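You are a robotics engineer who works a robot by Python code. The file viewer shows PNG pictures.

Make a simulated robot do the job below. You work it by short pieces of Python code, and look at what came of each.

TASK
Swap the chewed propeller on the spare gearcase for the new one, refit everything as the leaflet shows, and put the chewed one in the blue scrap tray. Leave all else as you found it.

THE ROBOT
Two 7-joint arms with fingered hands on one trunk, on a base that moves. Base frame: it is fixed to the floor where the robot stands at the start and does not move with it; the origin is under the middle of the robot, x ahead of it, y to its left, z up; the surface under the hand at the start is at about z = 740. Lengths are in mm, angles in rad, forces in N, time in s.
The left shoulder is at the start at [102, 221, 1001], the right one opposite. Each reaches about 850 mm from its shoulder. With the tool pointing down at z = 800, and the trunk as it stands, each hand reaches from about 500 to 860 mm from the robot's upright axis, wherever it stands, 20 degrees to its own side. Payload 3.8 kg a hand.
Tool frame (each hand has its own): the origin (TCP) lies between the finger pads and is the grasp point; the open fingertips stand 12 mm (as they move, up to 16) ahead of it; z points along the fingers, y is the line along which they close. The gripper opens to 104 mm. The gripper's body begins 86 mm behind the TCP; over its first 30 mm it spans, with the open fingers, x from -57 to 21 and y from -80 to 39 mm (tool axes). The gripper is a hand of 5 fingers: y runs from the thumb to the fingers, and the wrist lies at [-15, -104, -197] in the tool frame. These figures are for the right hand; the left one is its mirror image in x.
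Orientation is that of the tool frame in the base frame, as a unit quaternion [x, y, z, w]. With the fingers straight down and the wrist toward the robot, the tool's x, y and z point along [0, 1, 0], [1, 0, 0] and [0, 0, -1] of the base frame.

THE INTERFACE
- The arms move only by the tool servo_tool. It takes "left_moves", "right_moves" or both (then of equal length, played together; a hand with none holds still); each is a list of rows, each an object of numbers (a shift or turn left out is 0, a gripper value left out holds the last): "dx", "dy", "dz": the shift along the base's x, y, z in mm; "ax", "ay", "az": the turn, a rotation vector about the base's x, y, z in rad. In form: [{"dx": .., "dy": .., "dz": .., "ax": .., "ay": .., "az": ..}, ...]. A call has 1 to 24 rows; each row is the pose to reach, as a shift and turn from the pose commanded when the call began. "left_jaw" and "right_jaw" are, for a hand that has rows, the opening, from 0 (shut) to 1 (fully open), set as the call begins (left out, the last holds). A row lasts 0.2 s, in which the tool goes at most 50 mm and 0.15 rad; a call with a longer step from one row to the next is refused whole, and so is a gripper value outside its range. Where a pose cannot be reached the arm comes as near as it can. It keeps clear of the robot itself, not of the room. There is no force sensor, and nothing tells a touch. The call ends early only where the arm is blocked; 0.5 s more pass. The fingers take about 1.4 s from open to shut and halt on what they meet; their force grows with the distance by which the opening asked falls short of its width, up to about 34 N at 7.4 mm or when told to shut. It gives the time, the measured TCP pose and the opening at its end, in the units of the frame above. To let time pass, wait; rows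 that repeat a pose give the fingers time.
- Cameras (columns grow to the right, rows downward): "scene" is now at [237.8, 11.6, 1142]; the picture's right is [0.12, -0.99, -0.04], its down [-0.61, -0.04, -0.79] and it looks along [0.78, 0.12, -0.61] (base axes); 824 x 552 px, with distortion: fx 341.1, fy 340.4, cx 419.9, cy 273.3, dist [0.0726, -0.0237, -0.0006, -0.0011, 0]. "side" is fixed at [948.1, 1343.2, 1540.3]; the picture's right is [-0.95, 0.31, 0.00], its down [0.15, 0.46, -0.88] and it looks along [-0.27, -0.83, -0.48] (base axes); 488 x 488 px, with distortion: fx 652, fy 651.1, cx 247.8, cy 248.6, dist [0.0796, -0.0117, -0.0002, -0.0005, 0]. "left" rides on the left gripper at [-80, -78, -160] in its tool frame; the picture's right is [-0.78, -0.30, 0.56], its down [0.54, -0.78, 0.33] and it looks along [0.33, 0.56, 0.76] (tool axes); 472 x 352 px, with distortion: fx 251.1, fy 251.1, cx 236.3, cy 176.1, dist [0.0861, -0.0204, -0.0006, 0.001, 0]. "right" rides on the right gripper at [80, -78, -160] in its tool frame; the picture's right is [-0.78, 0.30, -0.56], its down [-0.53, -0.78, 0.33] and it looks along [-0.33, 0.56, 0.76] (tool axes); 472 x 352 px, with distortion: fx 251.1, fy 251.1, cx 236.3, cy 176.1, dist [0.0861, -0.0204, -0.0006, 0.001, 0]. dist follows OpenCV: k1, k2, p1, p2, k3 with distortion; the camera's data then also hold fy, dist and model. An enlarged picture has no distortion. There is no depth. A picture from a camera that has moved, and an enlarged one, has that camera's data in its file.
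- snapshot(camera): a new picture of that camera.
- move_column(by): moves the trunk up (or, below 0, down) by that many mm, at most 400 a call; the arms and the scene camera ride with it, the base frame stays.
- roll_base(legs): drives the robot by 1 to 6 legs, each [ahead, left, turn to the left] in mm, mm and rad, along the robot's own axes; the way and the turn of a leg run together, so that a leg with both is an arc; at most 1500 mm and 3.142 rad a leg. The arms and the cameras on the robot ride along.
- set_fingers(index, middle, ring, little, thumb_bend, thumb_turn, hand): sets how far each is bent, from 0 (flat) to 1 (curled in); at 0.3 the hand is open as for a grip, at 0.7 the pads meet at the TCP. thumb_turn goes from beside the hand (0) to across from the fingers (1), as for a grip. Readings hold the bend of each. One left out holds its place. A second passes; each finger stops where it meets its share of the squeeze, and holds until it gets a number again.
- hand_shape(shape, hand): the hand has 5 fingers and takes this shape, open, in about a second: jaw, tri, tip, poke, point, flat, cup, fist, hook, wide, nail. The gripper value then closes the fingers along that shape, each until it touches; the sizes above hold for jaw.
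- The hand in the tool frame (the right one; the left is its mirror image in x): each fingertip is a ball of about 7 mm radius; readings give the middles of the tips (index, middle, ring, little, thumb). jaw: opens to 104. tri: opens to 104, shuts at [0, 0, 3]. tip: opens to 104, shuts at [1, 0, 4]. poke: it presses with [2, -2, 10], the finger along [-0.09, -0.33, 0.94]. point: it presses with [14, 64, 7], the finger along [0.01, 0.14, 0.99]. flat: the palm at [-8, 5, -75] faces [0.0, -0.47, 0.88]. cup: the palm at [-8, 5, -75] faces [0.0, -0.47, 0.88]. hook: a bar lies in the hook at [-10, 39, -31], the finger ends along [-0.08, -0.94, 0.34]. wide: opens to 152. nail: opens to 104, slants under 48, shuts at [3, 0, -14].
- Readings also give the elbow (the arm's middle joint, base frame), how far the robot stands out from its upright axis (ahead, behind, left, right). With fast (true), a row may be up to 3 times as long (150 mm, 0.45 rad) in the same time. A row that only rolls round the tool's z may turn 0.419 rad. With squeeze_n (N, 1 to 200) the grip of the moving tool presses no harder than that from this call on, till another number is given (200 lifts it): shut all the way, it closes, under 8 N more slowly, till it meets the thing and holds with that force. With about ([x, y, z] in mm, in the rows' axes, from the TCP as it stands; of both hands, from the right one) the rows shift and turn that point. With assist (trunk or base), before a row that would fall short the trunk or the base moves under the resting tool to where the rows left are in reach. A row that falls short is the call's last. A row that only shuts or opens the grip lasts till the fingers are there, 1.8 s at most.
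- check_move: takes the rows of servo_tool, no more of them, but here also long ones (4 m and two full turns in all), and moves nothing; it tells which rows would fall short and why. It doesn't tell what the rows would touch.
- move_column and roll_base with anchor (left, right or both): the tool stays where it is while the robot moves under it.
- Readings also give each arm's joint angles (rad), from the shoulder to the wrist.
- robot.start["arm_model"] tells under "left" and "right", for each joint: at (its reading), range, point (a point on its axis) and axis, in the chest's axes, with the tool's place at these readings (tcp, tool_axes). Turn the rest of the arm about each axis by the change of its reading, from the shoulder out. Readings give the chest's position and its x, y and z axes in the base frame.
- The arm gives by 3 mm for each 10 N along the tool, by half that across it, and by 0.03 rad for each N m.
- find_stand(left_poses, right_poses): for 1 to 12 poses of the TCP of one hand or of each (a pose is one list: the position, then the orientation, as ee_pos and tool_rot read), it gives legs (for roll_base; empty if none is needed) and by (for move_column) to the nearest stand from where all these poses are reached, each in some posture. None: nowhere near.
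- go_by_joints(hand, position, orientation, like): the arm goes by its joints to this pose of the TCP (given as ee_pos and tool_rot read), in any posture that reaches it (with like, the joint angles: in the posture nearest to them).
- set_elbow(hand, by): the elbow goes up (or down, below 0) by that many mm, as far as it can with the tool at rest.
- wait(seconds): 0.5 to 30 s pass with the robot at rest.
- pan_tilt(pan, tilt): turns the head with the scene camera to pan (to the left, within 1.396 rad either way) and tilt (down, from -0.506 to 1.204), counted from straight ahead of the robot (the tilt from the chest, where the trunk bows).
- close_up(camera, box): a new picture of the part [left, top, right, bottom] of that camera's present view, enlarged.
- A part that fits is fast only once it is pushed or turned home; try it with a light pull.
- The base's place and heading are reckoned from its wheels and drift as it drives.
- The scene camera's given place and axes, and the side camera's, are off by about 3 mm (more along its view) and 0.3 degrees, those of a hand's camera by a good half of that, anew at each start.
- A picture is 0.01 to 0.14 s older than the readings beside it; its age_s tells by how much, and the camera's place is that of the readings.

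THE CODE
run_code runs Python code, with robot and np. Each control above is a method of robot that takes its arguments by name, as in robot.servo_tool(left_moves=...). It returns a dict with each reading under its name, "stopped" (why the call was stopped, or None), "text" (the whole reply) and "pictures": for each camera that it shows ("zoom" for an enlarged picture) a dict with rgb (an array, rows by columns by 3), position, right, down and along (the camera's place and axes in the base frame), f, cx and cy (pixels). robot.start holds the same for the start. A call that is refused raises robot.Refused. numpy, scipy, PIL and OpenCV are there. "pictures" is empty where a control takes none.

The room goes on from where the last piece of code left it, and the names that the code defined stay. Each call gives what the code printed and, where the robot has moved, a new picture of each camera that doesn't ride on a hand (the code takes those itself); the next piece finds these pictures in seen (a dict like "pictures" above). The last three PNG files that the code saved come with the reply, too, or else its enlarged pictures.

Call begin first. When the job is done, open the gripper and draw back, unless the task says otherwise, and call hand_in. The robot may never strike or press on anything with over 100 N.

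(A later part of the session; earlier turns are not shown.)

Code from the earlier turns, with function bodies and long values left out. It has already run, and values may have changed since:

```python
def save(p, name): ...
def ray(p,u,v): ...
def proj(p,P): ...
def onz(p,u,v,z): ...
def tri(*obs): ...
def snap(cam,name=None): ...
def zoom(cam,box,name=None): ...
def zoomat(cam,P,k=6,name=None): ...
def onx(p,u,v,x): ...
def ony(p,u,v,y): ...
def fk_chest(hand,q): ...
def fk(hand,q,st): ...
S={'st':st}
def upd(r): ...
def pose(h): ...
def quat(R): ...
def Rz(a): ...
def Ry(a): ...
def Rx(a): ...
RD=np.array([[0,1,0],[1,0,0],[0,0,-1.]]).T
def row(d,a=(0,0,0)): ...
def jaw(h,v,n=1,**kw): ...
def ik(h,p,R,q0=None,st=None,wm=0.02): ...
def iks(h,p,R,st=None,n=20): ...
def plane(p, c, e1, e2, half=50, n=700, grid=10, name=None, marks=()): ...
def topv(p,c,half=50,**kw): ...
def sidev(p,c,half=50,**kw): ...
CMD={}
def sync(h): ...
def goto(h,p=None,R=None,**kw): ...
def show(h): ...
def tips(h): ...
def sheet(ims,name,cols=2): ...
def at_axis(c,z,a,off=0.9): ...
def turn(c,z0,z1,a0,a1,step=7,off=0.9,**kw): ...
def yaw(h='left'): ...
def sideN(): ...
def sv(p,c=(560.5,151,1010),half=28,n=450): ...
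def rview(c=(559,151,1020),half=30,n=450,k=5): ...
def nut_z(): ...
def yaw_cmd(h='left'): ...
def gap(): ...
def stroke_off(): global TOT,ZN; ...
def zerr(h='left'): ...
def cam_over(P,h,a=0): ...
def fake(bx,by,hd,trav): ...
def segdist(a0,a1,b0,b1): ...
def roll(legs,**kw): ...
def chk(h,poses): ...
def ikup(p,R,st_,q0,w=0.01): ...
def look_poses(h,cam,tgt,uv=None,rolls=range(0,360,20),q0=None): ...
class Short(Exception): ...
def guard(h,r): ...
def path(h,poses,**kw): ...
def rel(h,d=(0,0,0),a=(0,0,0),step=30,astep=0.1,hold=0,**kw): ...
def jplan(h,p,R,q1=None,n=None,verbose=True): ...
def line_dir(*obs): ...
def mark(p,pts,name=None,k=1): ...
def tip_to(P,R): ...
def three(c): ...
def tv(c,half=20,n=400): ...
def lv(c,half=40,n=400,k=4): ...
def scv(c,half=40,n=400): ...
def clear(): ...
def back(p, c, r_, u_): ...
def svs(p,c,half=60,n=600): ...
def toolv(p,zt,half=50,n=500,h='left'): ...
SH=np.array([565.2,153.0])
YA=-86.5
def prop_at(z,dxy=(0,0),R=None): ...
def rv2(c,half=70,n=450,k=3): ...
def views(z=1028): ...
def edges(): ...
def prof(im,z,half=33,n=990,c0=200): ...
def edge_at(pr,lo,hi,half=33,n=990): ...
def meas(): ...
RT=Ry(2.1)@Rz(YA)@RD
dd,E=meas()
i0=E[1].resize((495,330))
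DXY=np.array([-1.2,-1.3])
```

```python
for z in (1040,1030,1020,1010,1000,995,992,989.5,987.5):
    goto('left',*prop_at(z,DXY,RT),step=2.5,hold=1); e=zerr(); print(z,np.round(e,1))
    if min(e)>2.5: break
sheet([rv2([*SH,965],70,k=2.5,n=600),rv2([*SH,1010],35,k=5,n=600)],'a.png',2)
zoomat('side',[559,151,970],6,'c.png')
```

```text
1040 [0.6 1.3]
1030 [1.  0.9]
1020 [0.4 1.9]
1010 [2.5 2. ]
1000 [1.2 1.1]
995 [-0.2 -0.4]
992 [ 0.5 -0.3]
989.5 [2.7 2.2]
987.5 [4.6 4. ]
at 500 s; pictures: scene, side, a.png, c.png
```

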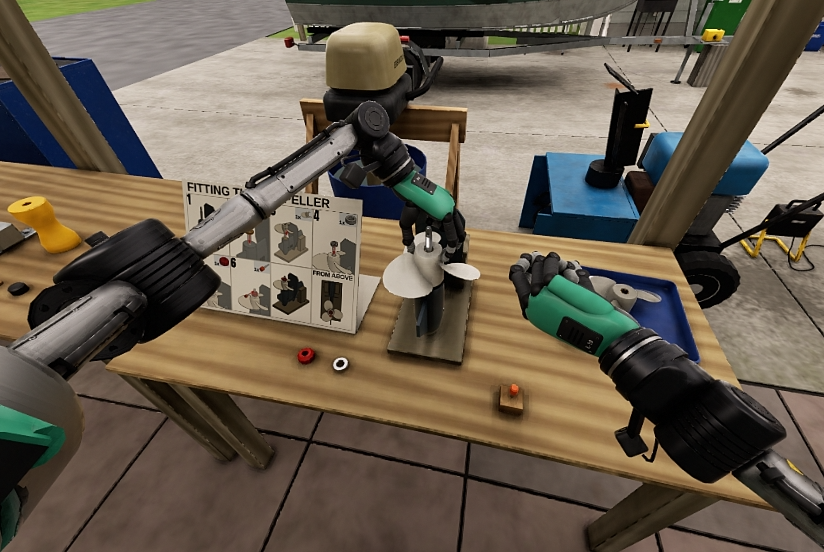

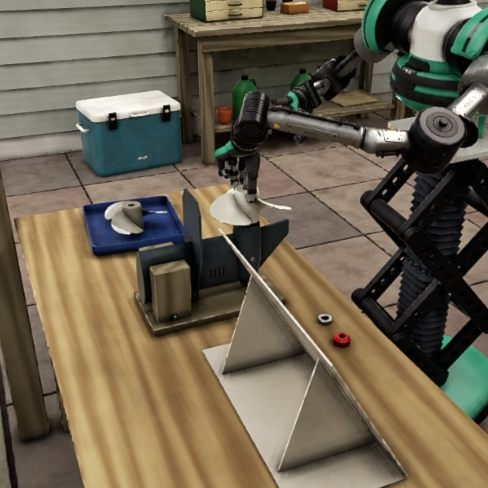

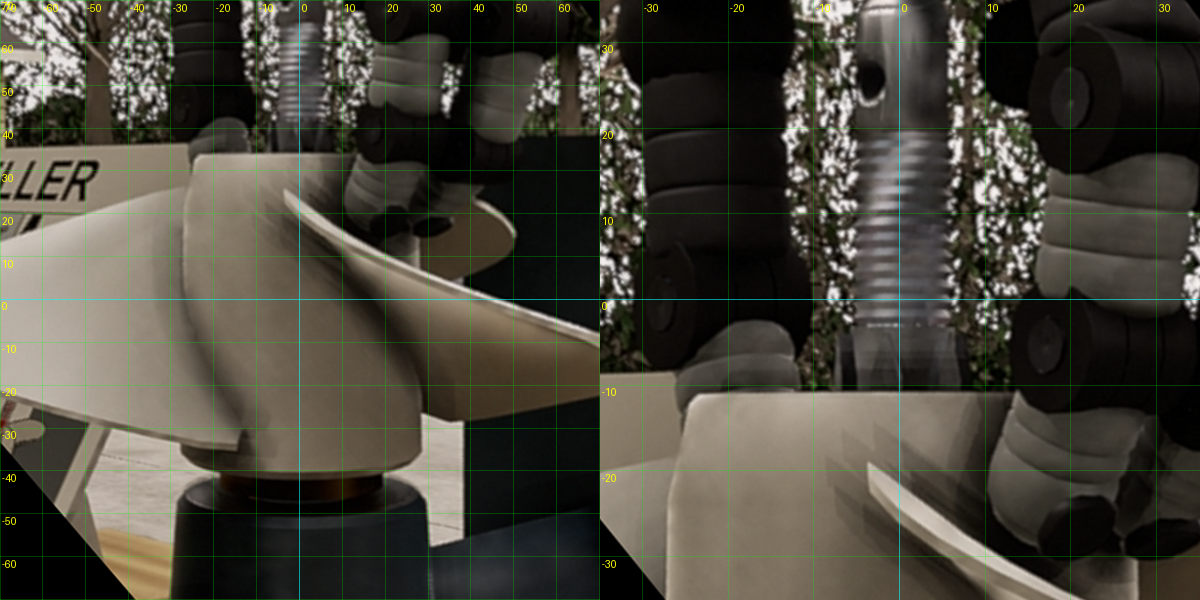

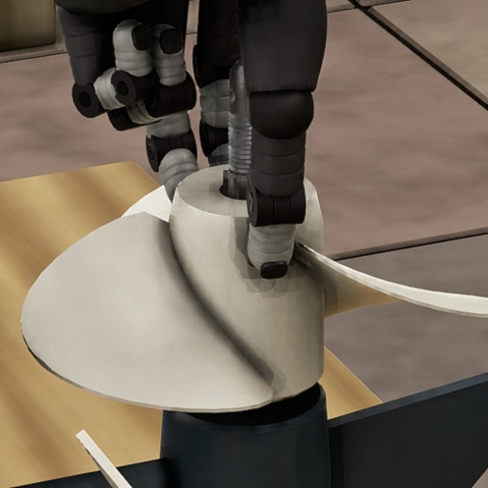

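```python
goto('left',*prop_at(992.5,DXY,RT),hold=1)
jaw('left',0.57,n=2)
goto('left',CMD['left'][0]+[0,0,20],step=5)
goto('left',*at_axis(SH,1080,YA,off=0),step=15)
cal2=[]
for a in (-100,-10,60):
    goto('left',*at_axis(SH,1064,a,off=0),astep=0.12); show('left')
    cal2.append(topv(zoomat('left',[*SH,1044.8],6),[*SH,1044.8],12,n=400,grid=2))
sheet(cal2,'a.png',3)
goto('left',(520,220,1090),RD,step=25,astep=0.12)
jaw('left',0.45)
goto('left',(425,308,1060),step=30)
goto('left',(425,308,830),step=30)
goto('left',(437,308,785),step=20); show('left')
SP=zoomat('left',[437,308,750],4); topv(SP,[437,308,750.5],30,n=600,grid=5,name='b.png')
```

```text
left t 506.6 pos [ 568.2  151.4 1061.8] err [ 3.  -1.6 -2.2] aerr(deg) [-0.22  0.13  0.13] w 59.7 q [ 1.32  0.51 -0.87  1.05  1.69 -1.7  -1.24]
left t 510.0 pos [ 566.   151.8 1063.7] err [ 0.8 -1.2 -0.3] aerr(deg) [0.09 0.07 0.18] w 59.7 q [ 1.18  0.78 -0.96  1.8   0.91 -1.41  0.66]
left t 512.6 pos [ 566.4  151.7 1064.1] err [ 1.2 -1.3  0.1] aerr(deg) [-0.03 -0.11  0.2 ] w 59.7 q [ 1.45  0.48 -1.29  1.53  0.78 -2.02  1.85]
left t 521.0 pos [436.4 307.7 784.6] err [-0.6 -0.3 -0.4] aerr(deg) [0.16 0.16 0.08] w 47.1 q [ 0.92  1.29 -1.57  1.91  0.36 -0.65  1.27]
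at 521 s; pictures: scene, side, a.png, b.png
```

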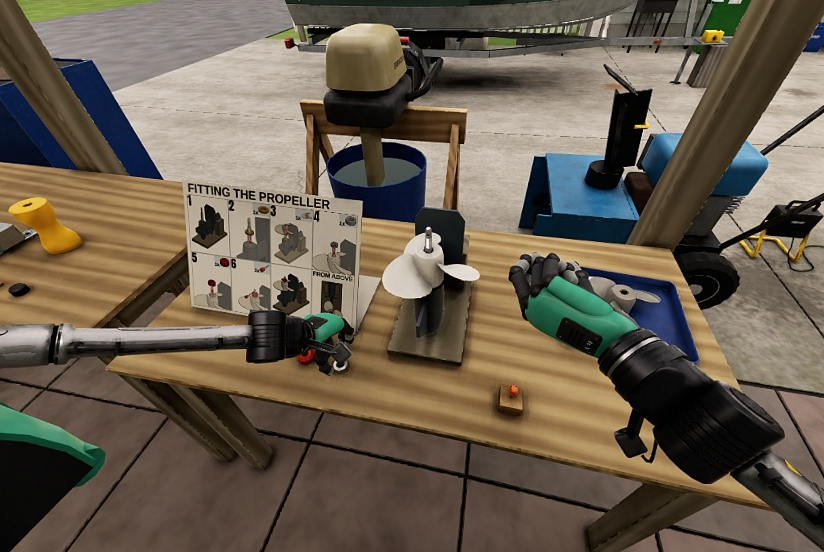

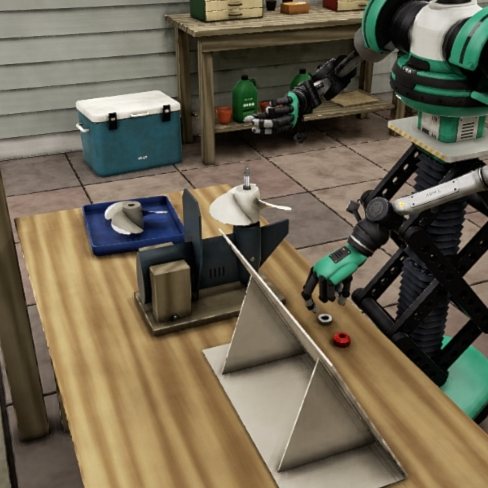

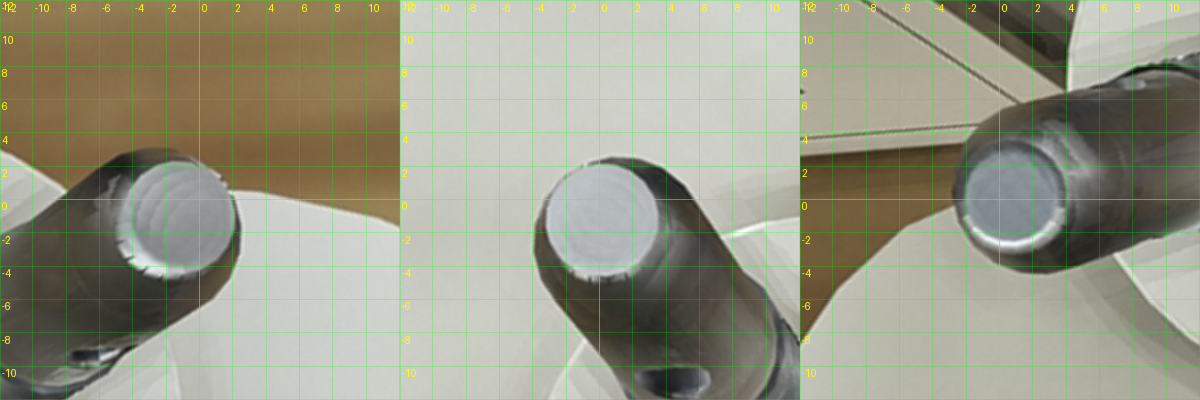

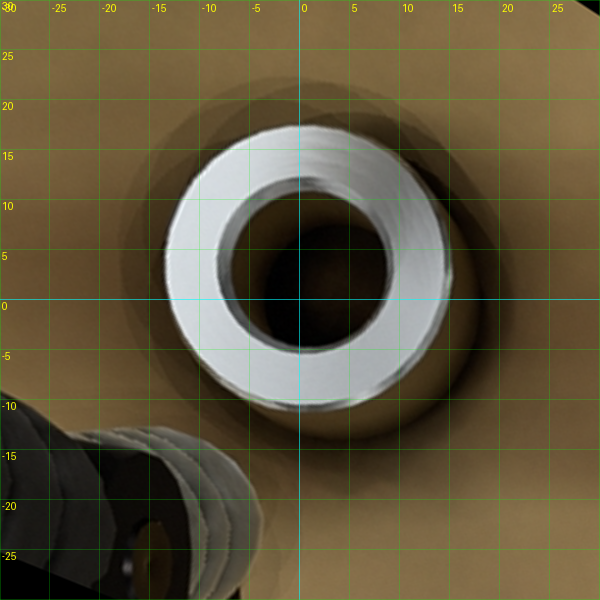

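```python
SPC=np.array([441.0,307.9])
jaw('left',0.37)
goto('left',*at_axis(SPC,760,0,off=0.7),step=8)
goto('left',*at_axis(SPC,751.8,0,off=0.7),step=2,hold=1); show('left'); print(zerr())
i0=toolv(zoomat('left',[*SPC,750],3),1.3,half=35,n=450)
r=jaw('left',0.0,n=10,squeeze_n=10); show('left'); print(r['left_fingertips'])
i1=toolv(zoomat('left',[*SPC,750],3),1.3,half=35,n=450)
sheet([i0,i1],'a.png')
zoomat('side',[435,308,750],8,'b.png')
```

```text
left t 525.0 pos [441.5 306.4 752.1] err [ 1.2 -1.5  0.3] aerr(deg) [0.16 0.   0.08] w 38.4 q [ 0.86  1.21 -1.57  1.8   0.29 -0.61  1.32]
(np.float64(0.3000000000000682), np.float64(0.2647797317156346))
left t 527.7 pos [441.4 306.4 752. ] err [ 1.1 -1.5  0.2] aerr(deg) [0.16 0.16 0.08] w 22.8 q [ 0.86  1.21 -1.57  1.8   0.29 -0.61  1.32]
[[-9.2, 15.8, 3.7], [8.1, 18.9, 3.2], [24.5, -4.8, -64.8], [36.2, -5.5, -70.4], [-0.4, -19.8, 3.8]]
at 528 s; pictures: scene, side, a.png, b.png
```

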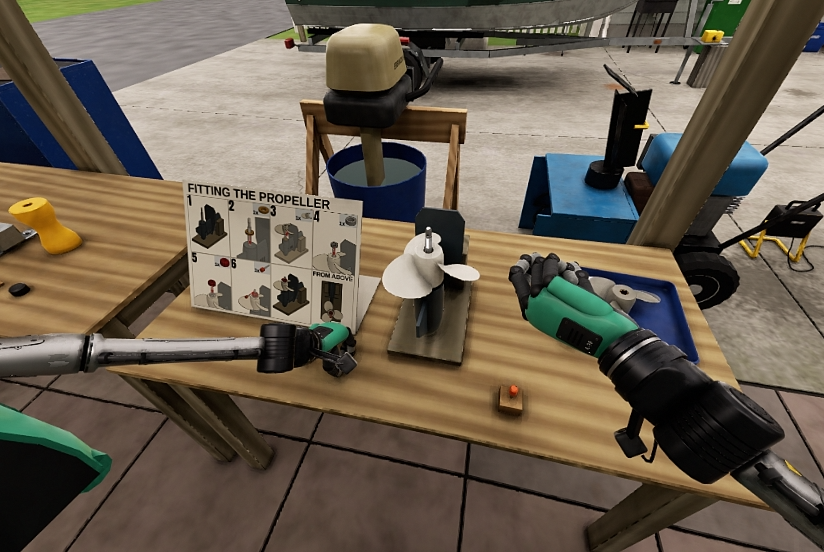

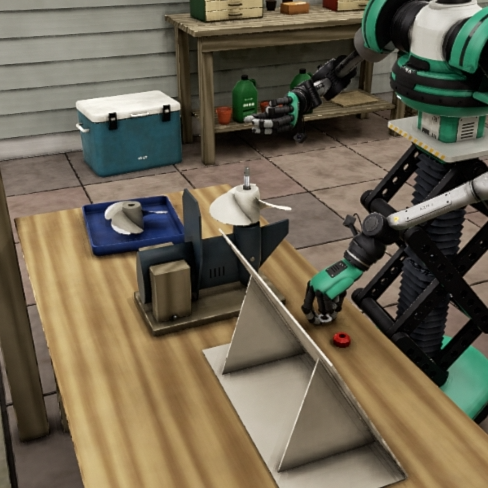

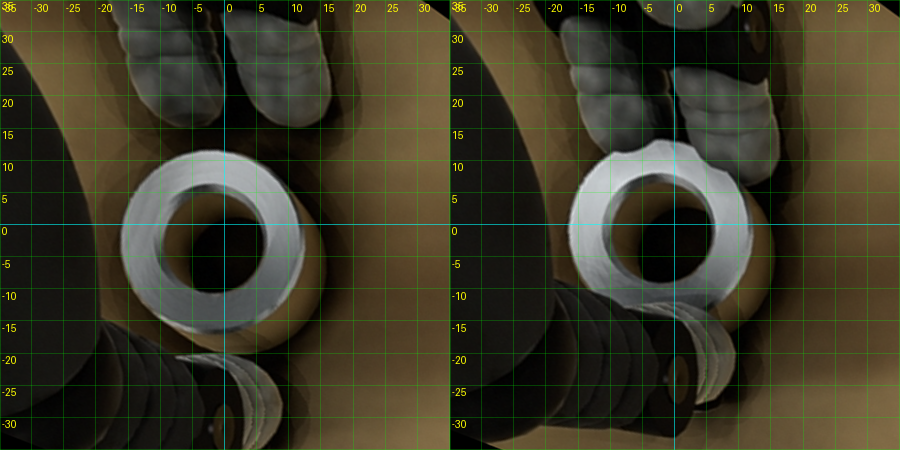

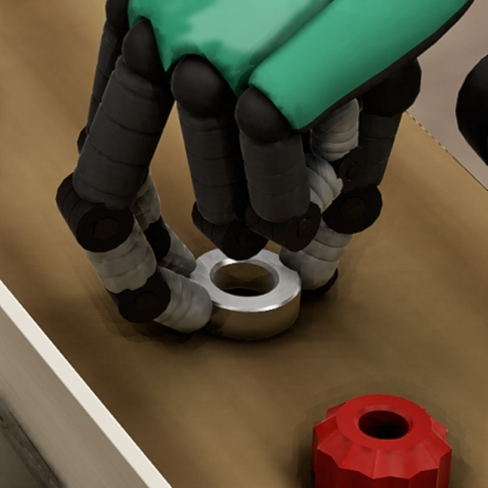

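```python
jaw('left',0.35,n=2)
SPC=SPC+[-1.0,2.2]
goto('left',*at_axis(SPC,751.0,0,off=0.7),step=3,hold=2); print(zerr())
r=jaw('left',0.0,n=10,squeeze_n=10); show('left'); print(r['left_fingertips'])
i0=toolv(zoomat('left',[*SPC,750],3),0.5,half=35,n=450)
rel('left',(0,0,4),step=1,hold=2); rel('left',(0,0,12),step=3); print(S['st']['left_fingertips'])
i1=toolv(zoomat('left',CMD['left'][0],3),0.5,half=35,n=450)
sheet([i0,i1],'a.png')
zoomat('side',[435,308,765],8,'b.png')
```

```text
(np.float64(0.20000000000004547), np.float64(1.2922904127849506))
left t 532.4 pos [440.  308.2 751.1] err [ 0.7 -1.9  0.1] aerr(deg) [0.16 0.16 0.08] w 22.4 q [ 0.86  1.21 -1.57  1.8   0.29 -0.61  1.32]
[[-9.2, 17.3, 3.7], [9.0, 17.1, 3.6], [25.4, -5.5, -65.7], [36.6, -6.7, -70.0], [-0.2, -19.6, 2.8]]
[[-9.2, 17.3, 3.7], [9.0, 17.1, 3.6], [24.9, -4.3, -65.0], [37.1, -6.5, -71.3], [-0.2, -19.6, 2.8]]
at 535 s; pictures: scene, side, a.png, b.png
```

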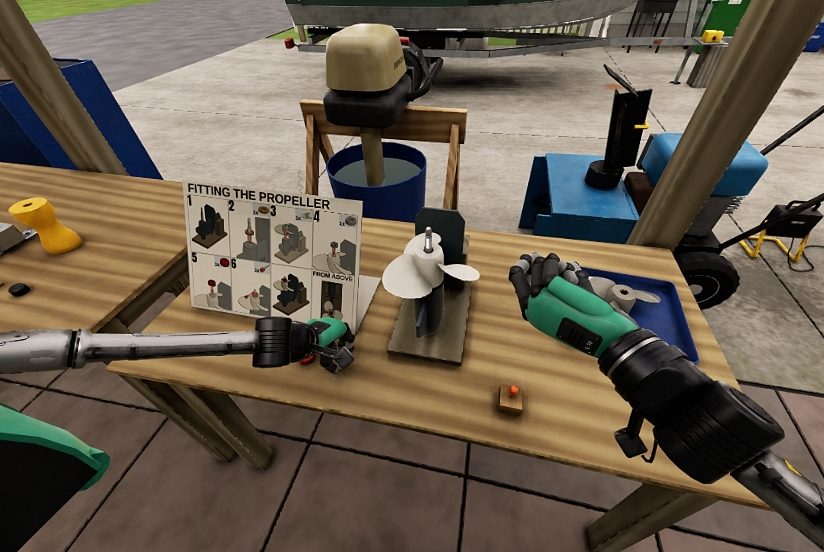

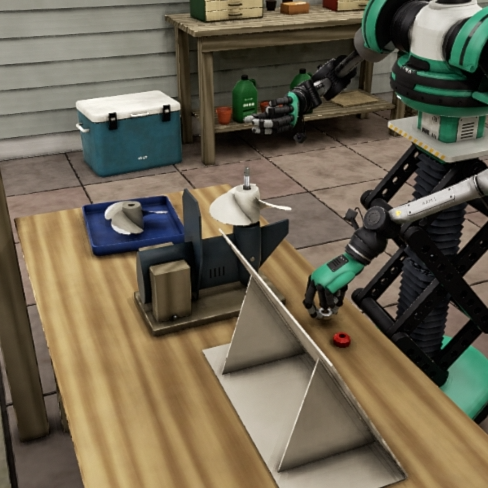

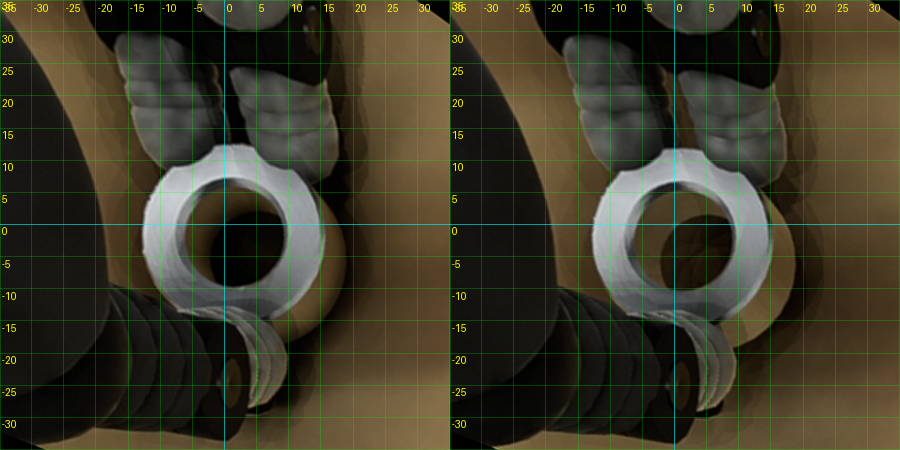

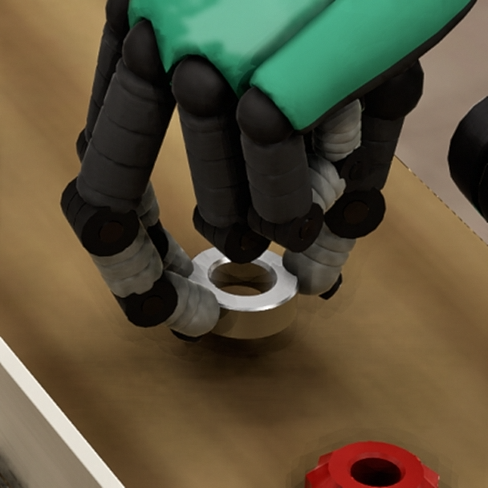

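```python
goto('left',(425,308,860),step=25)
goto('left',(430,308,1075),step=30)
C2=np.array([564.2,153.0])
goto('left',*at_axis(C2,1080,-45,off=-0.3),step=25,astep=0.1)
goto('left',*at_axis(C2,1063,-45,off=-0.3),step=8,hold=1); show('left'); print(S['st']['left_fingertips'])
def v3(z,half=25,n=450):
    return [svs(zoomat('side',[559,151,z-3],8),[560.5,151,z-6],half,n),svs(zoomat('right',[*SH,z],6),[*SH,z],half,n),svs(zoomat('scene',[*SH,z],6),[*SH,z],half,n)]
def svs(p,c,half=60,n=600,grid=5):
    d_=np.array(c,float)-p['position']; d_[2]=0; d_/=np.linalg.norm(d_)
    return plane(p,c,[d_[1],-d_[0],0],(0,0,1),half,n=n,grid=grid)
sheet(v3(1048),'a.png',3)
```

```text
left t 541.7 pos [ 566.   150.1 1063.2] err [ 1.59 -2.69  0.2 ] aerr(deg) [0.11 0.04 0.18] w 21.6 q [ 1.34  0.86 -1.13  1.64  1.44 -1.16 -0.08]
[[-8.8, 16.5, 3.8], [10.4, 16.6, 3.4], [24.9, -4.3, -65.0], [37.1, -6.5, -71.3], [0.9, -19.9, 3.1]]
at 542 s; pictures: scene, side, a.png
```

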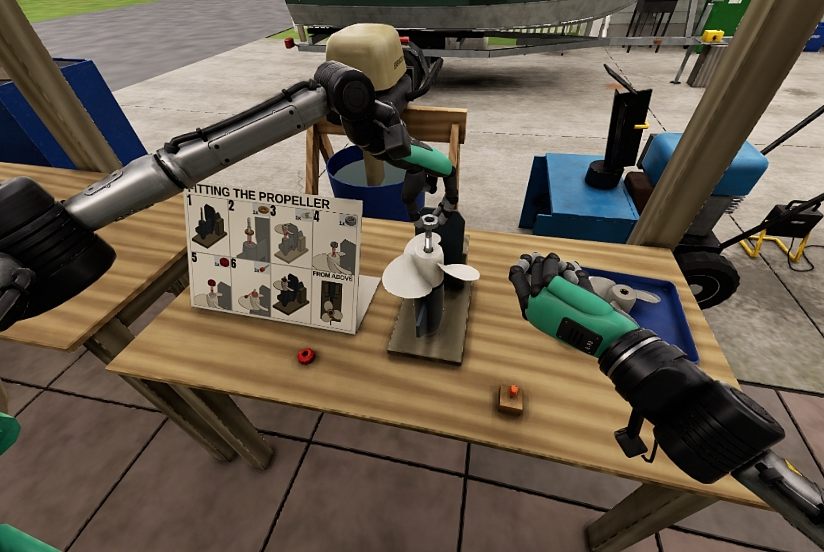

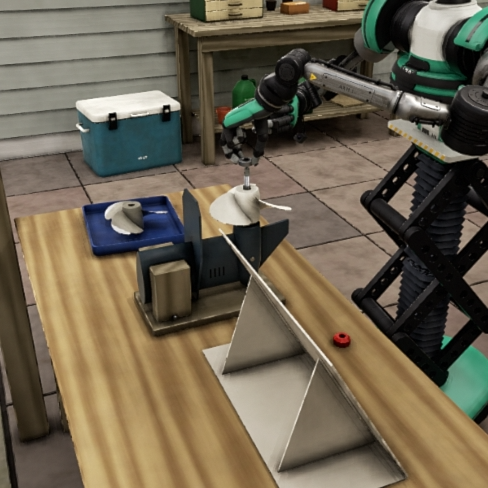

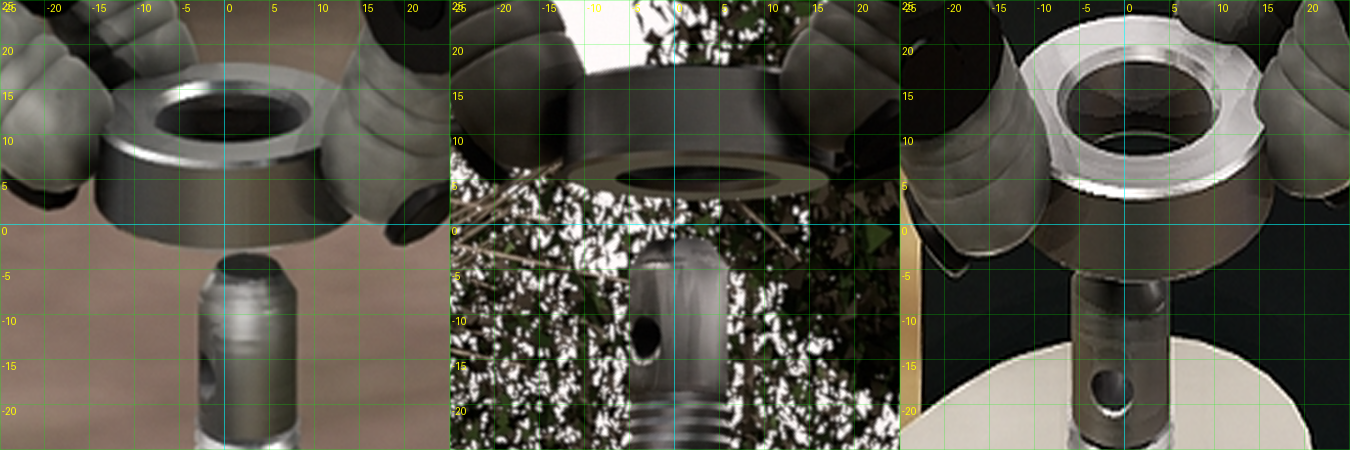

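```python
C2=C2+[-1.2,1.85]
goto('left',*at_axis(C2,1058,-45,off=-0.3),step=3,hold=1)
goto('left',*at_axis(C2,1021,-45,off=-0.3),step=4,hold=1); show('left')
sheet(v3(1012),'a.png',3)
```

```text
left t 544.9 pos [ 564.7  153.5 1021.4] err [ 1.49 -1.14  0.4 ] aerr(deg) [0.11 0.04 0.18] w 21.6 q [ 1.26  0.87 -1.14  1.64  1.4  -1.08 -0.1 ]
at 545 s; pictures: scene, side, a.png
```

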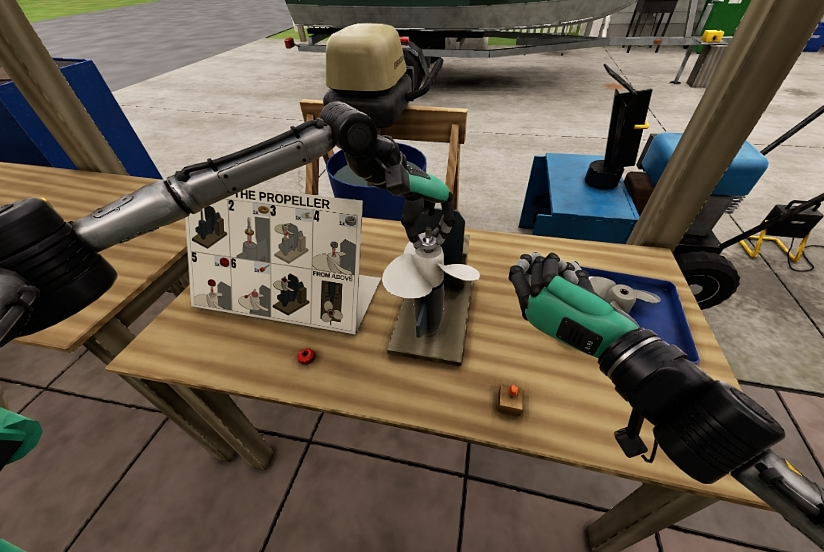

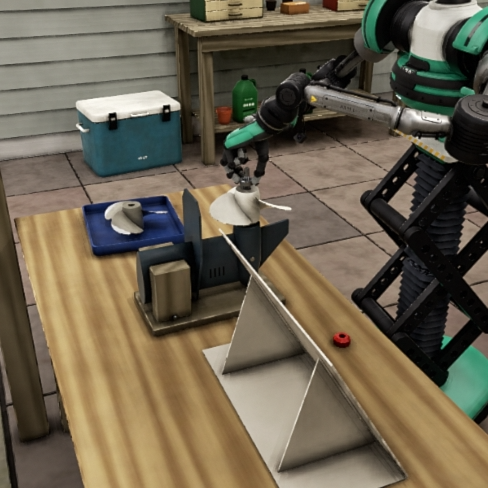

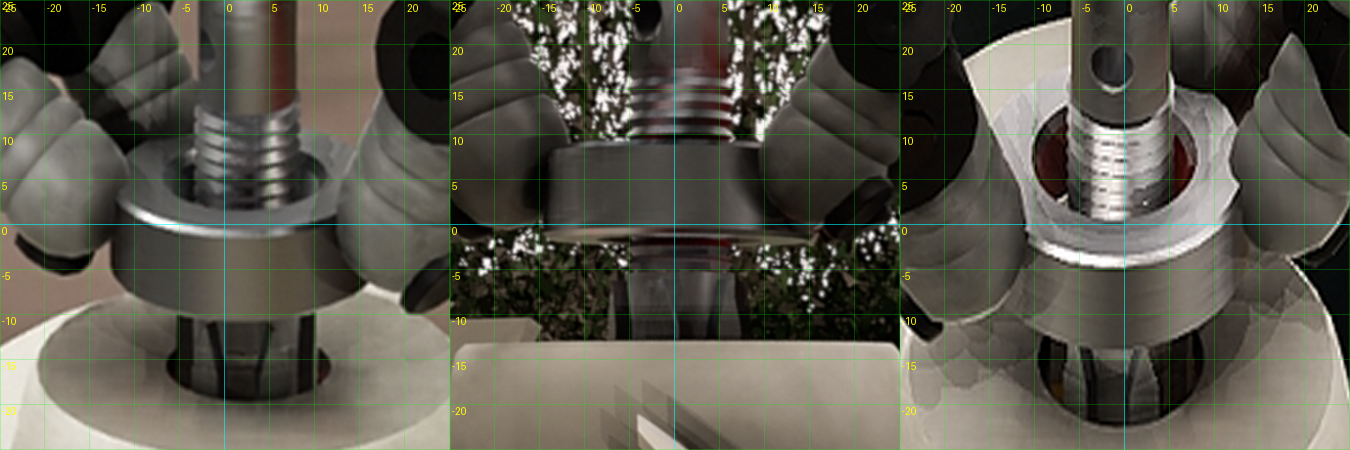

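```python
C2=C2+[-0.4,-0.8]
for z in (1018,1015,1012,1010,1008.8):
    goto('left',*at_axis(C2,z,-45,off=-0.3),step=1.5,hold=1); e=zerr(); print(z,np.round(e,1))
    if min(e)>2.2: break
sheet(v3(1008),'a.png',3)
```

```text
1018 [0.4 0.9]
1015 [-0.3 -0.3]
1012 [0.7 0.7]
1010 [1.1 0.7]
1008.8 [2.2 1.6]
at 549 s; pictures: scene, side, a.png
```

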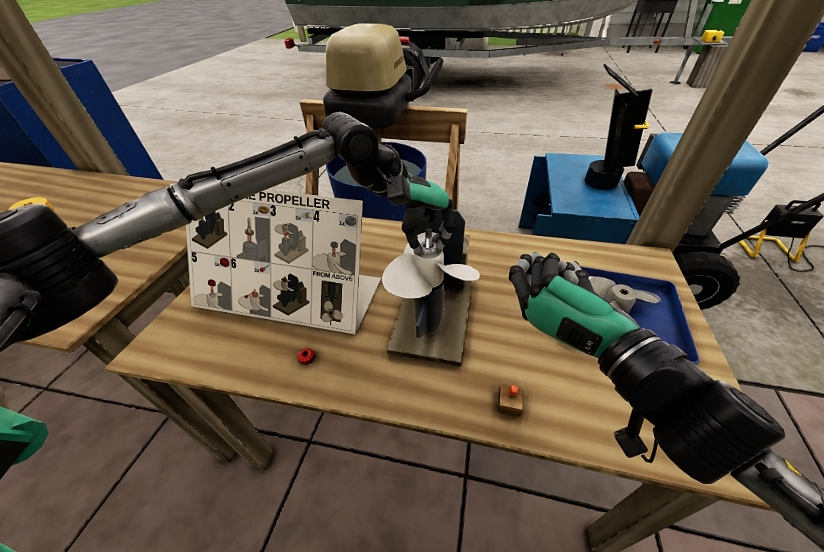

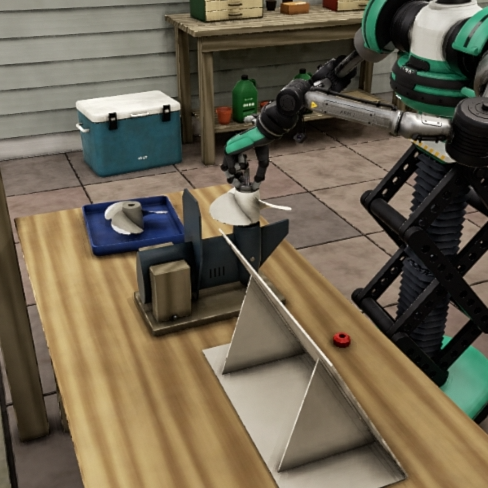

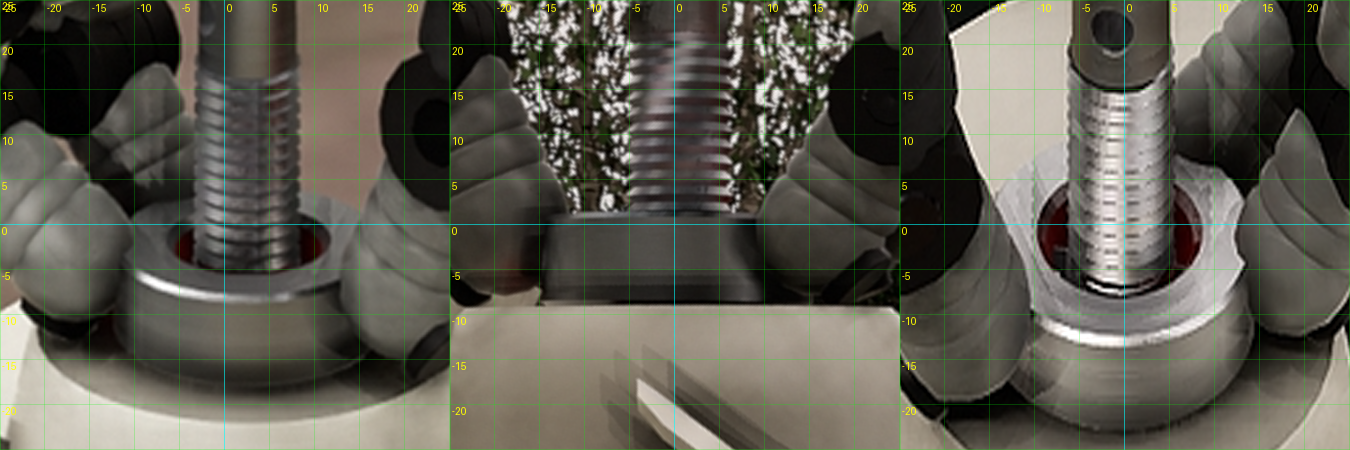

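```python
goto('left',*at_axis(C2,1010.2,-45,off=-0.3),hold=1)
jaw('left',0.45,n=2)
goto('left',*at_axis(C2,1080,-45,off=-0.3),step=10)
i0=v3(1008)[1]
goto('left',(430,385,1075),RD,step=30)
jaw('left',0.47)
goto('left',(428,385,840),step=30)
goto('left',(436,388,790),step=20); show('left')
NT=zoomat('left',[436,386,755],4); sheet([i0,topv(NT,[436,386,759.8],30,n=450,grid=5)],'a.png')
```

```text
left t 559.3 pos [436.3 386.6 790.8] err [ 0.3 -1.4  0.8] aerr(deg) [-0.08 -0.08  0.16] w 48.5 q [ 0.88  1.41 -1.52  1.81  0.56 -0.45  1.05]
at 559 s; pictures: scene, side, a.png
```

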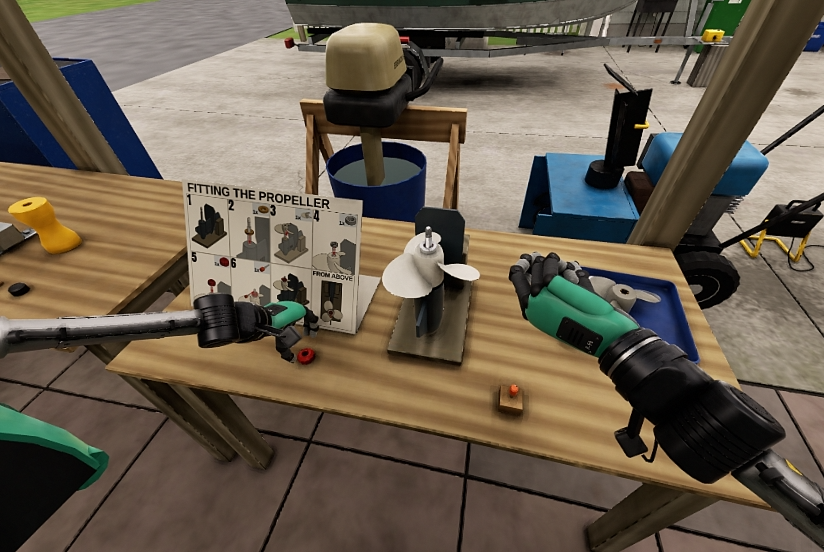

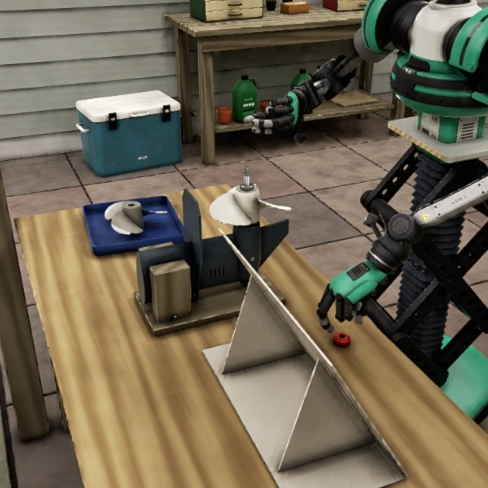

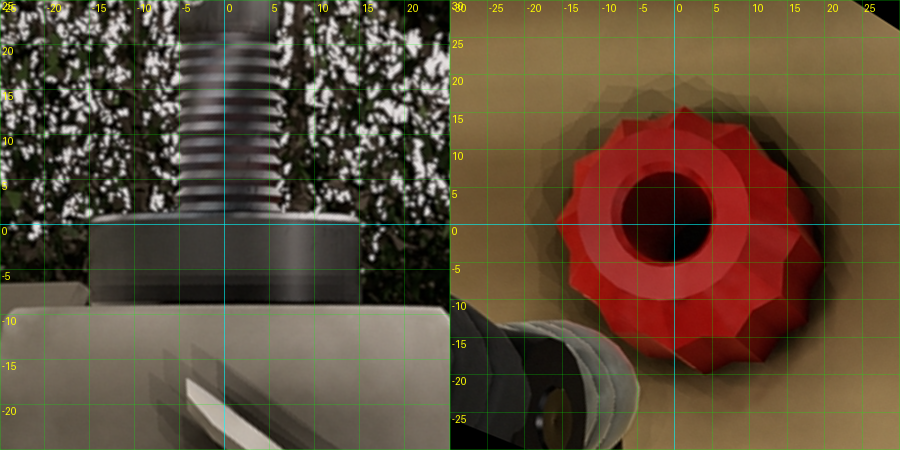

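```python
NTC=np.array([436.7,389.0])
goto('left',*at_axis(NTC,765,0,off=0.5),step=10)
goto('left',*at_axis(NTC,753,0,off=0.5),step=3,hold=1); print(zerr())
i0=toolv(zoomat('left',[*NTC,755],3),-6.8,half=35,n=450)
r=jaw('left',0.0,n=8,squeeze_n=14); show('left'); print(r['left_fingertips'])
i1=toolv(zoomat('left',[*NTC,755],3),-6.8,half=35,n=450)
rel('left',(0,0,16),step=2.5); print(S['st']['left_fingertips'])
i2=toolv(zoomat('left',CMD['left'][0],3),-6.8,half=35,n=450)
sheet([i0,i1,i2],'a.png',3)
zoomat('side',[433,387,765],8,'b.png')
```

```text
(np.float64(1.2000000000000455), np.float64(1.107002315102818))
left t 564.2 pos [436.4 388.5 754.4] err [ 0.2 -0.5  1.4] aerr(deg) [-0.16 -0.16  0.16] w 26.1 q [ 0.81  1.33 -1.51  1.7   0.44 -0.4   1.14]
[[-9.4, 19.9, 3.8], [8.7, 17.8, 4.2], [24.4, -5.0, -64.2], [37.9, -6.0, -69.2], [-1.7, -21.5, 2.7]]
[[-9.4, 19.9, 3.8], [8.7, 17.8, 4.2], [24.4, -5.0, -64.2], [36.7, -5.4, -71.3], [0.4, -21.3, 3.1]]
at 566 s; pictures: scene, side, a.png, b.png
```

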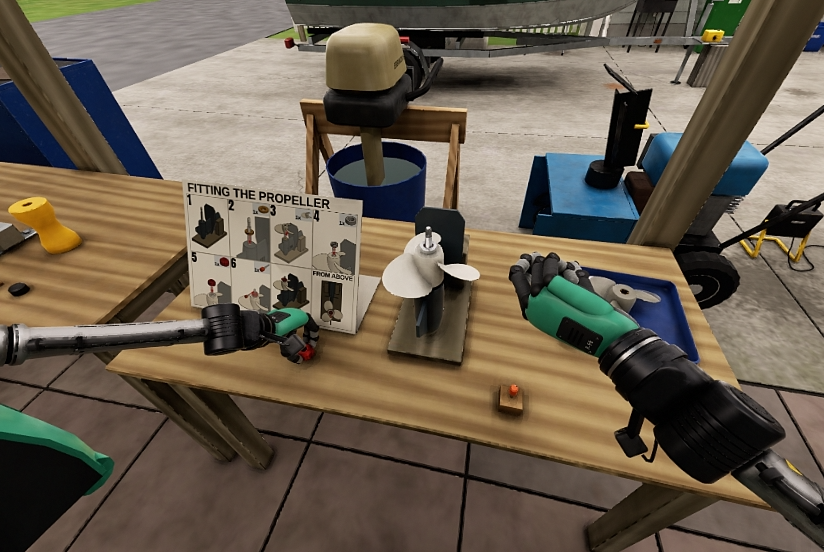

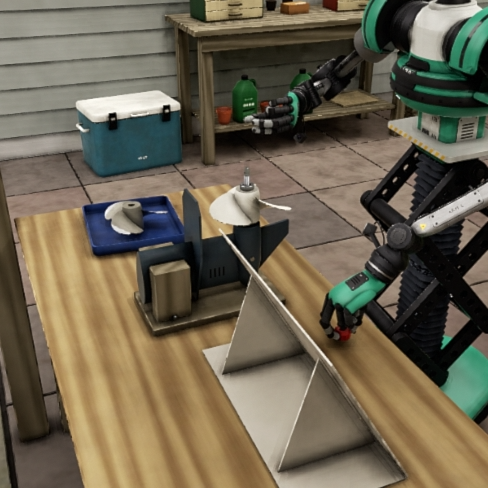

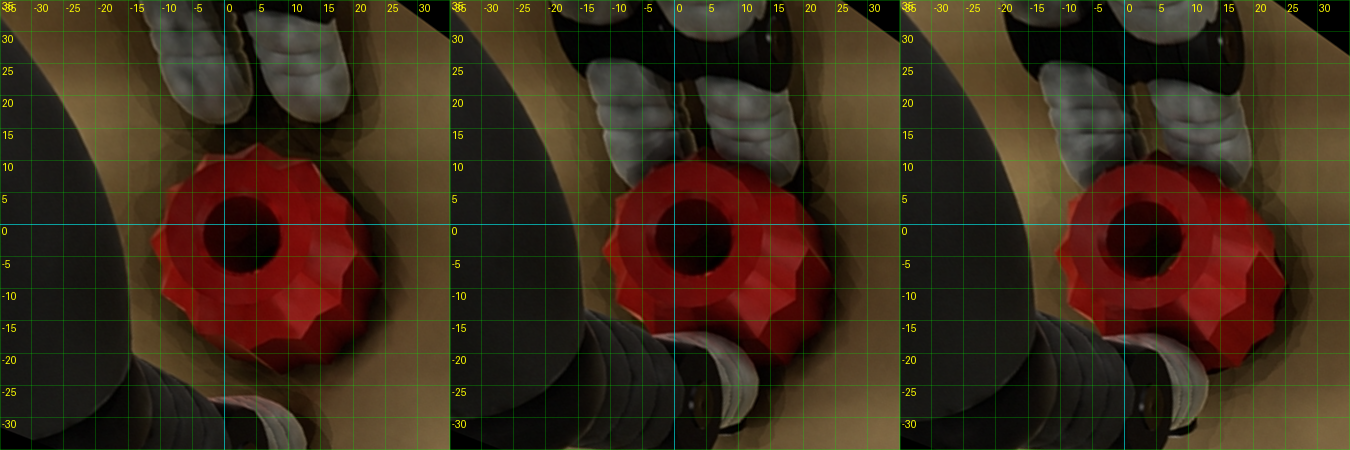

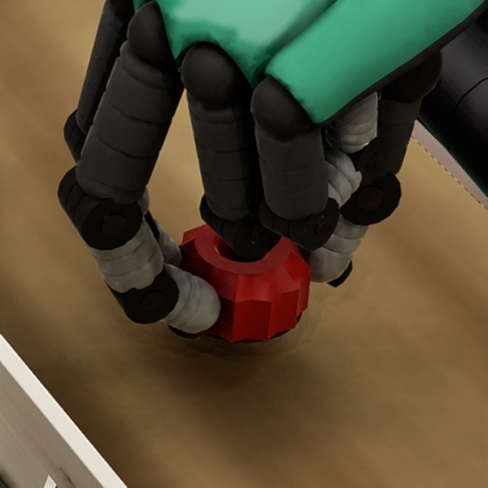

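```python
goto('left',(428,385,860),step=25)
goto('left',(430,385,1080),step=30)
C3=C2.copy()
goto('left',*at_axis(C3,1085,-45,off=-0.3),step=25,astep=0.1)
goto('left',*at_axis(C3,1064,-45,off=-0.3),step=8,hold=1); show('left'); print(S['st']['left_fingertips'])
sheet(v3(1052,28),'a.png',3)
```

```text
left t 573.6 pos [ 564.3  153.  1064.4] err [ 1.49 -0.84  0.4 ] aerr(deg) [ 0.19 -0.17  0.18] w 24.6 q [ 1.32  0.87 -1.1   1.65  1.43 -1.17 -0.08]
[[-7.8, 19.7, 3.8], [6.9, 17.6, 4.0], [25.1, -3.5, -64.6], [36.7, -5.4, -71.3], [0.4, -21.3, 3.1]]
at 574 s; pictures: scene, side, a.png
```

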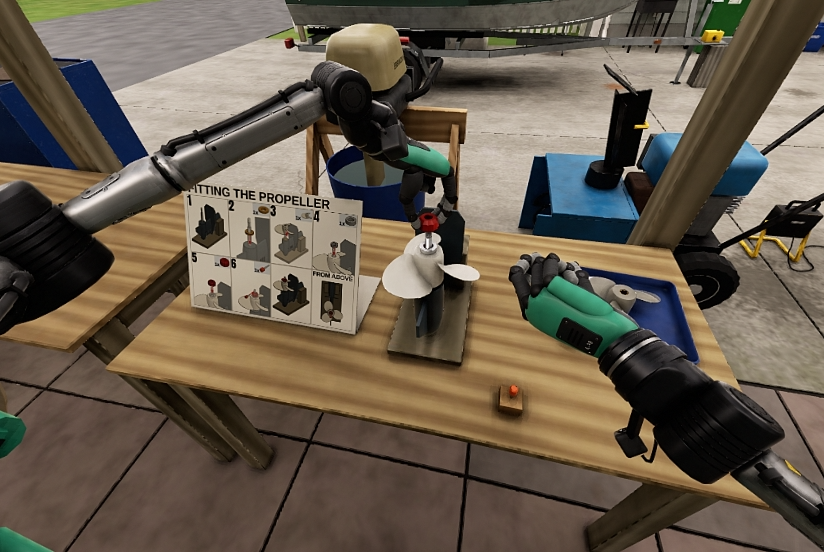

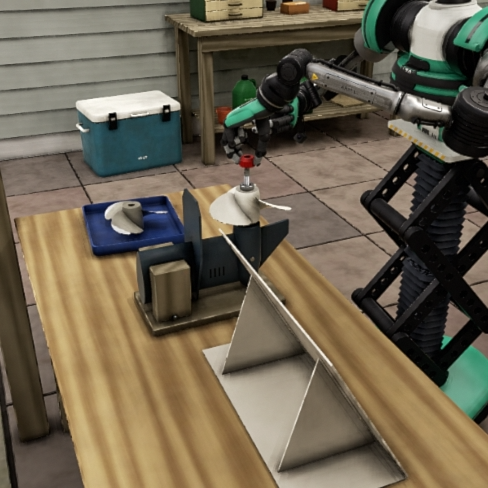

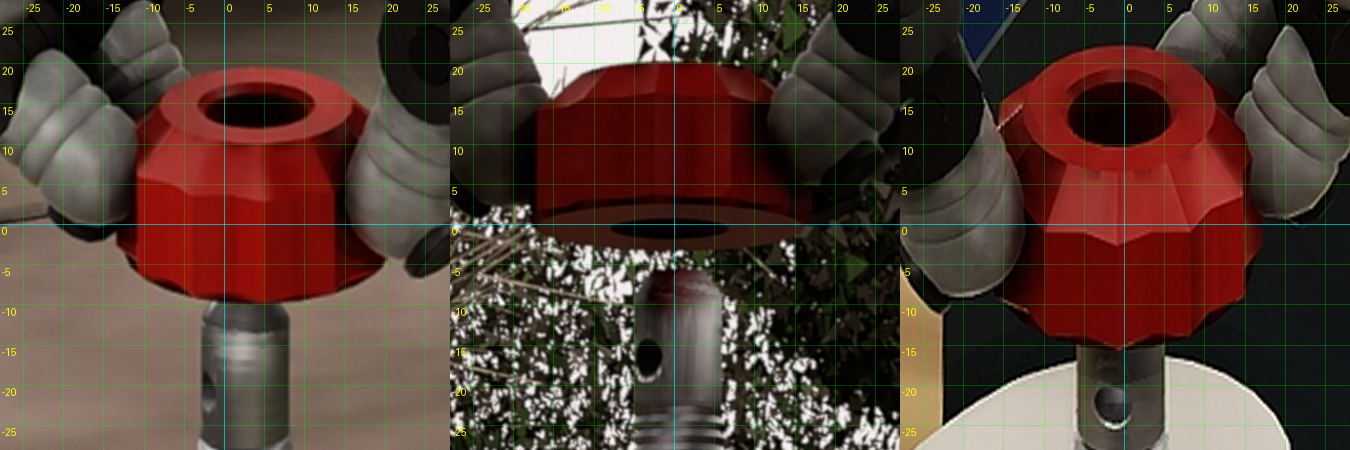

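```python
C3=C3+[1.35,0.2]
goto('left',*at_axis(C3,1061,-45,off=-0.3),step=3,hold=1)
for z in (1055,1048,1043,1040,1037,1034,1031,1029,1027.5):
    goto('left',*at_axis(C3,z,-45,off=-0.3),step=1.5,hold=1); e=zerr(); print(z,np.round(e,1))
    if min(e)>1.9: break
sheet(v3(1025,28),'a.png',3)
```

```text
1055 [ 0.3 -0.3]
1048 [0.1 0. ]
1043 [0.8 0.3]
1040 [0.5 0.1]
1037 [ 0.4 -0.8]
1034 [-0.2 -0.7]
1031 [0.8 0.6]
1029 [0.7 0.3]
1027.5 [2.  2.7]
at 583 s; pictures: scene, side, a.png
```

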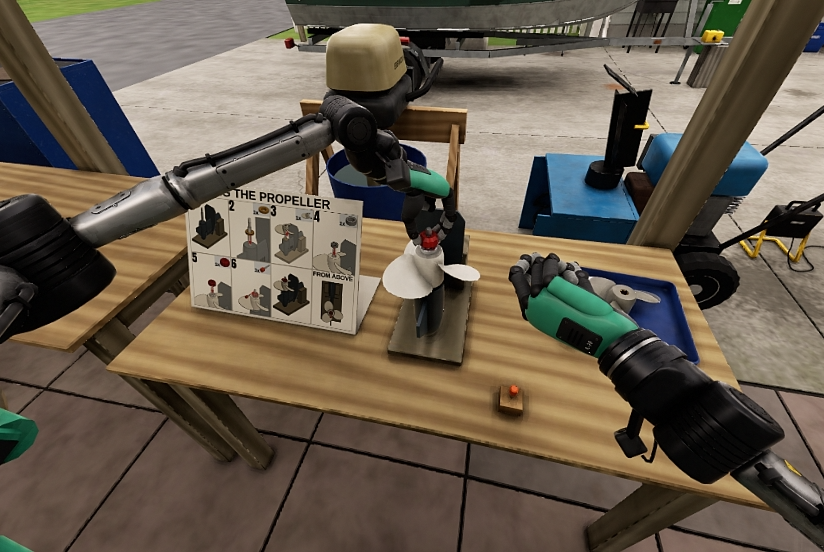

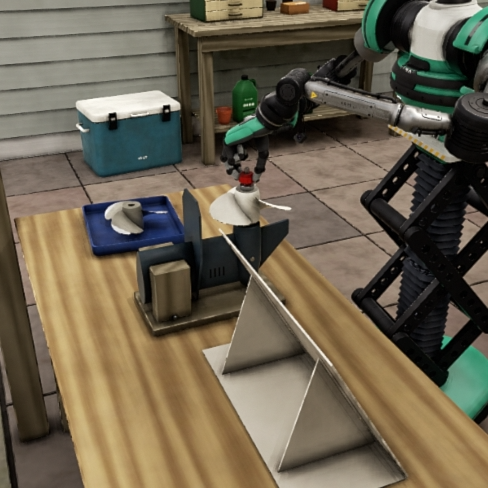

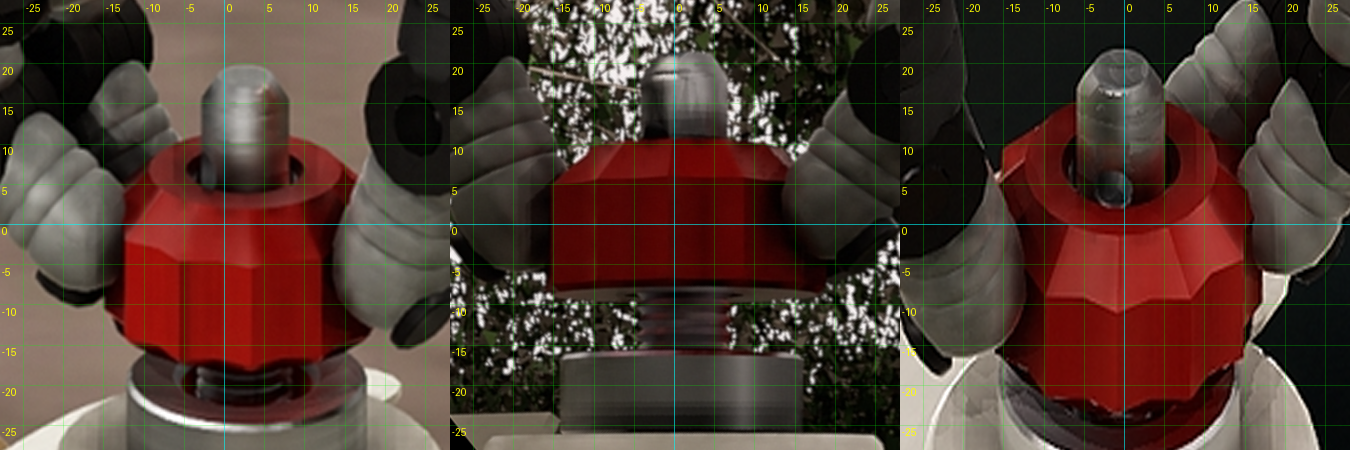

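```python
SHC=np.array([563.1,153.9])
def spin(da,dz,step=6):
    p0,R0=CMD['left']; c=np.array([*SHC,p0[2]]); n=int(np.ceil(abs(da)/step))
    return path('left',[(c+Rz(da*(i+1)/n)@(p0-c)+[0,0,dz*(i+1)/n],Rz(da*(i+1)/n)@R0) for i in range(n)])
spin(-58,-0.3,step=5); show('left'); print(S['st']['left_fingertips'])
jaw('left',0.47)
ZN=1027.5
goto('left',*at_axis(SHC,ZN,-103,off=0.5))
turn(SHC,ZN,ZN,-103,-55,step=8,off=0.5)
def rg(): return svs(zoomat('right',[*SH,1022],6),[*SH,1022],26,390)
ims=[rg()]
def stroke_on(a0=50,a1=-100,sq=14,push=0.7):
    global ZN
    turn(SHC,ZN,ZN,round(yaw_cmd()),a0,step=8,off=0.5)
    jaw('left',0.0,n=3,squeeze_n=sq)
    dz=2*(a0-a1)/360
    turn(SHC,ZN-push,ZN-dz-push,a0,a1,step=6,off=0.5); ZN-=dz
    show('left'); print(S['st']['left_fingertips'][:2],S['st']['left_fingertips'][4])
    jaw('left',0.47)
    turn(SHC,ZN,ZN,a1,-55,step=8,off=0.5)
    return rg()
ims.append(stroke_on()); ims.append(stroke_on())
sheet(ims,'a.png',3)
```

```text
left t 585.3 pos [ 565.4  150.7 1027.5] err [ 1.62 -2.37  0.3 ] aerr(deg) [-0.25 -0.2  -0.09] w 24.6 q [ 1.36  0.55 -1.09  1.03  1.84 -1.6  -1.35]
[[-8.6, 17.7, 2.9], [8.8, 15.4, 2.7], [25.1, -3.5, -64.6], [36.7, -5.4, -71.3], [-0.9, -21.5, 2.0]]
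left t 600.8 pos [ 564.7  152.7 1026.4] err [ 1.51 -1.69  0.43] aerr(deg) [-0.11  0.01  0.02] w 24.4 q [ 1.35  0.58 -1.1   1.07  1.84 -1.56 -1.3 ]
[[-9.1, 19.6, 3.8], [8.9, 19.5, 4.6]] [-1.3, -21.0, 3.5]
left t 615.4 pos [ 565.6  153.1 1026.8] err [ 2.41 -1.29  1.67] aerr(deg) [-0.02 -0.23 -0.21] w 23.2 q [ 1.37  0.59 -1.13  1.08  1.86 -1.55 -1.3 ]
[[-9.1, 19.3, 3.5], [9.1, 19.1, 4.2]] [-0.3, -19.5, 3.7]
at 619 s; pictures: scene, side, a.png
```

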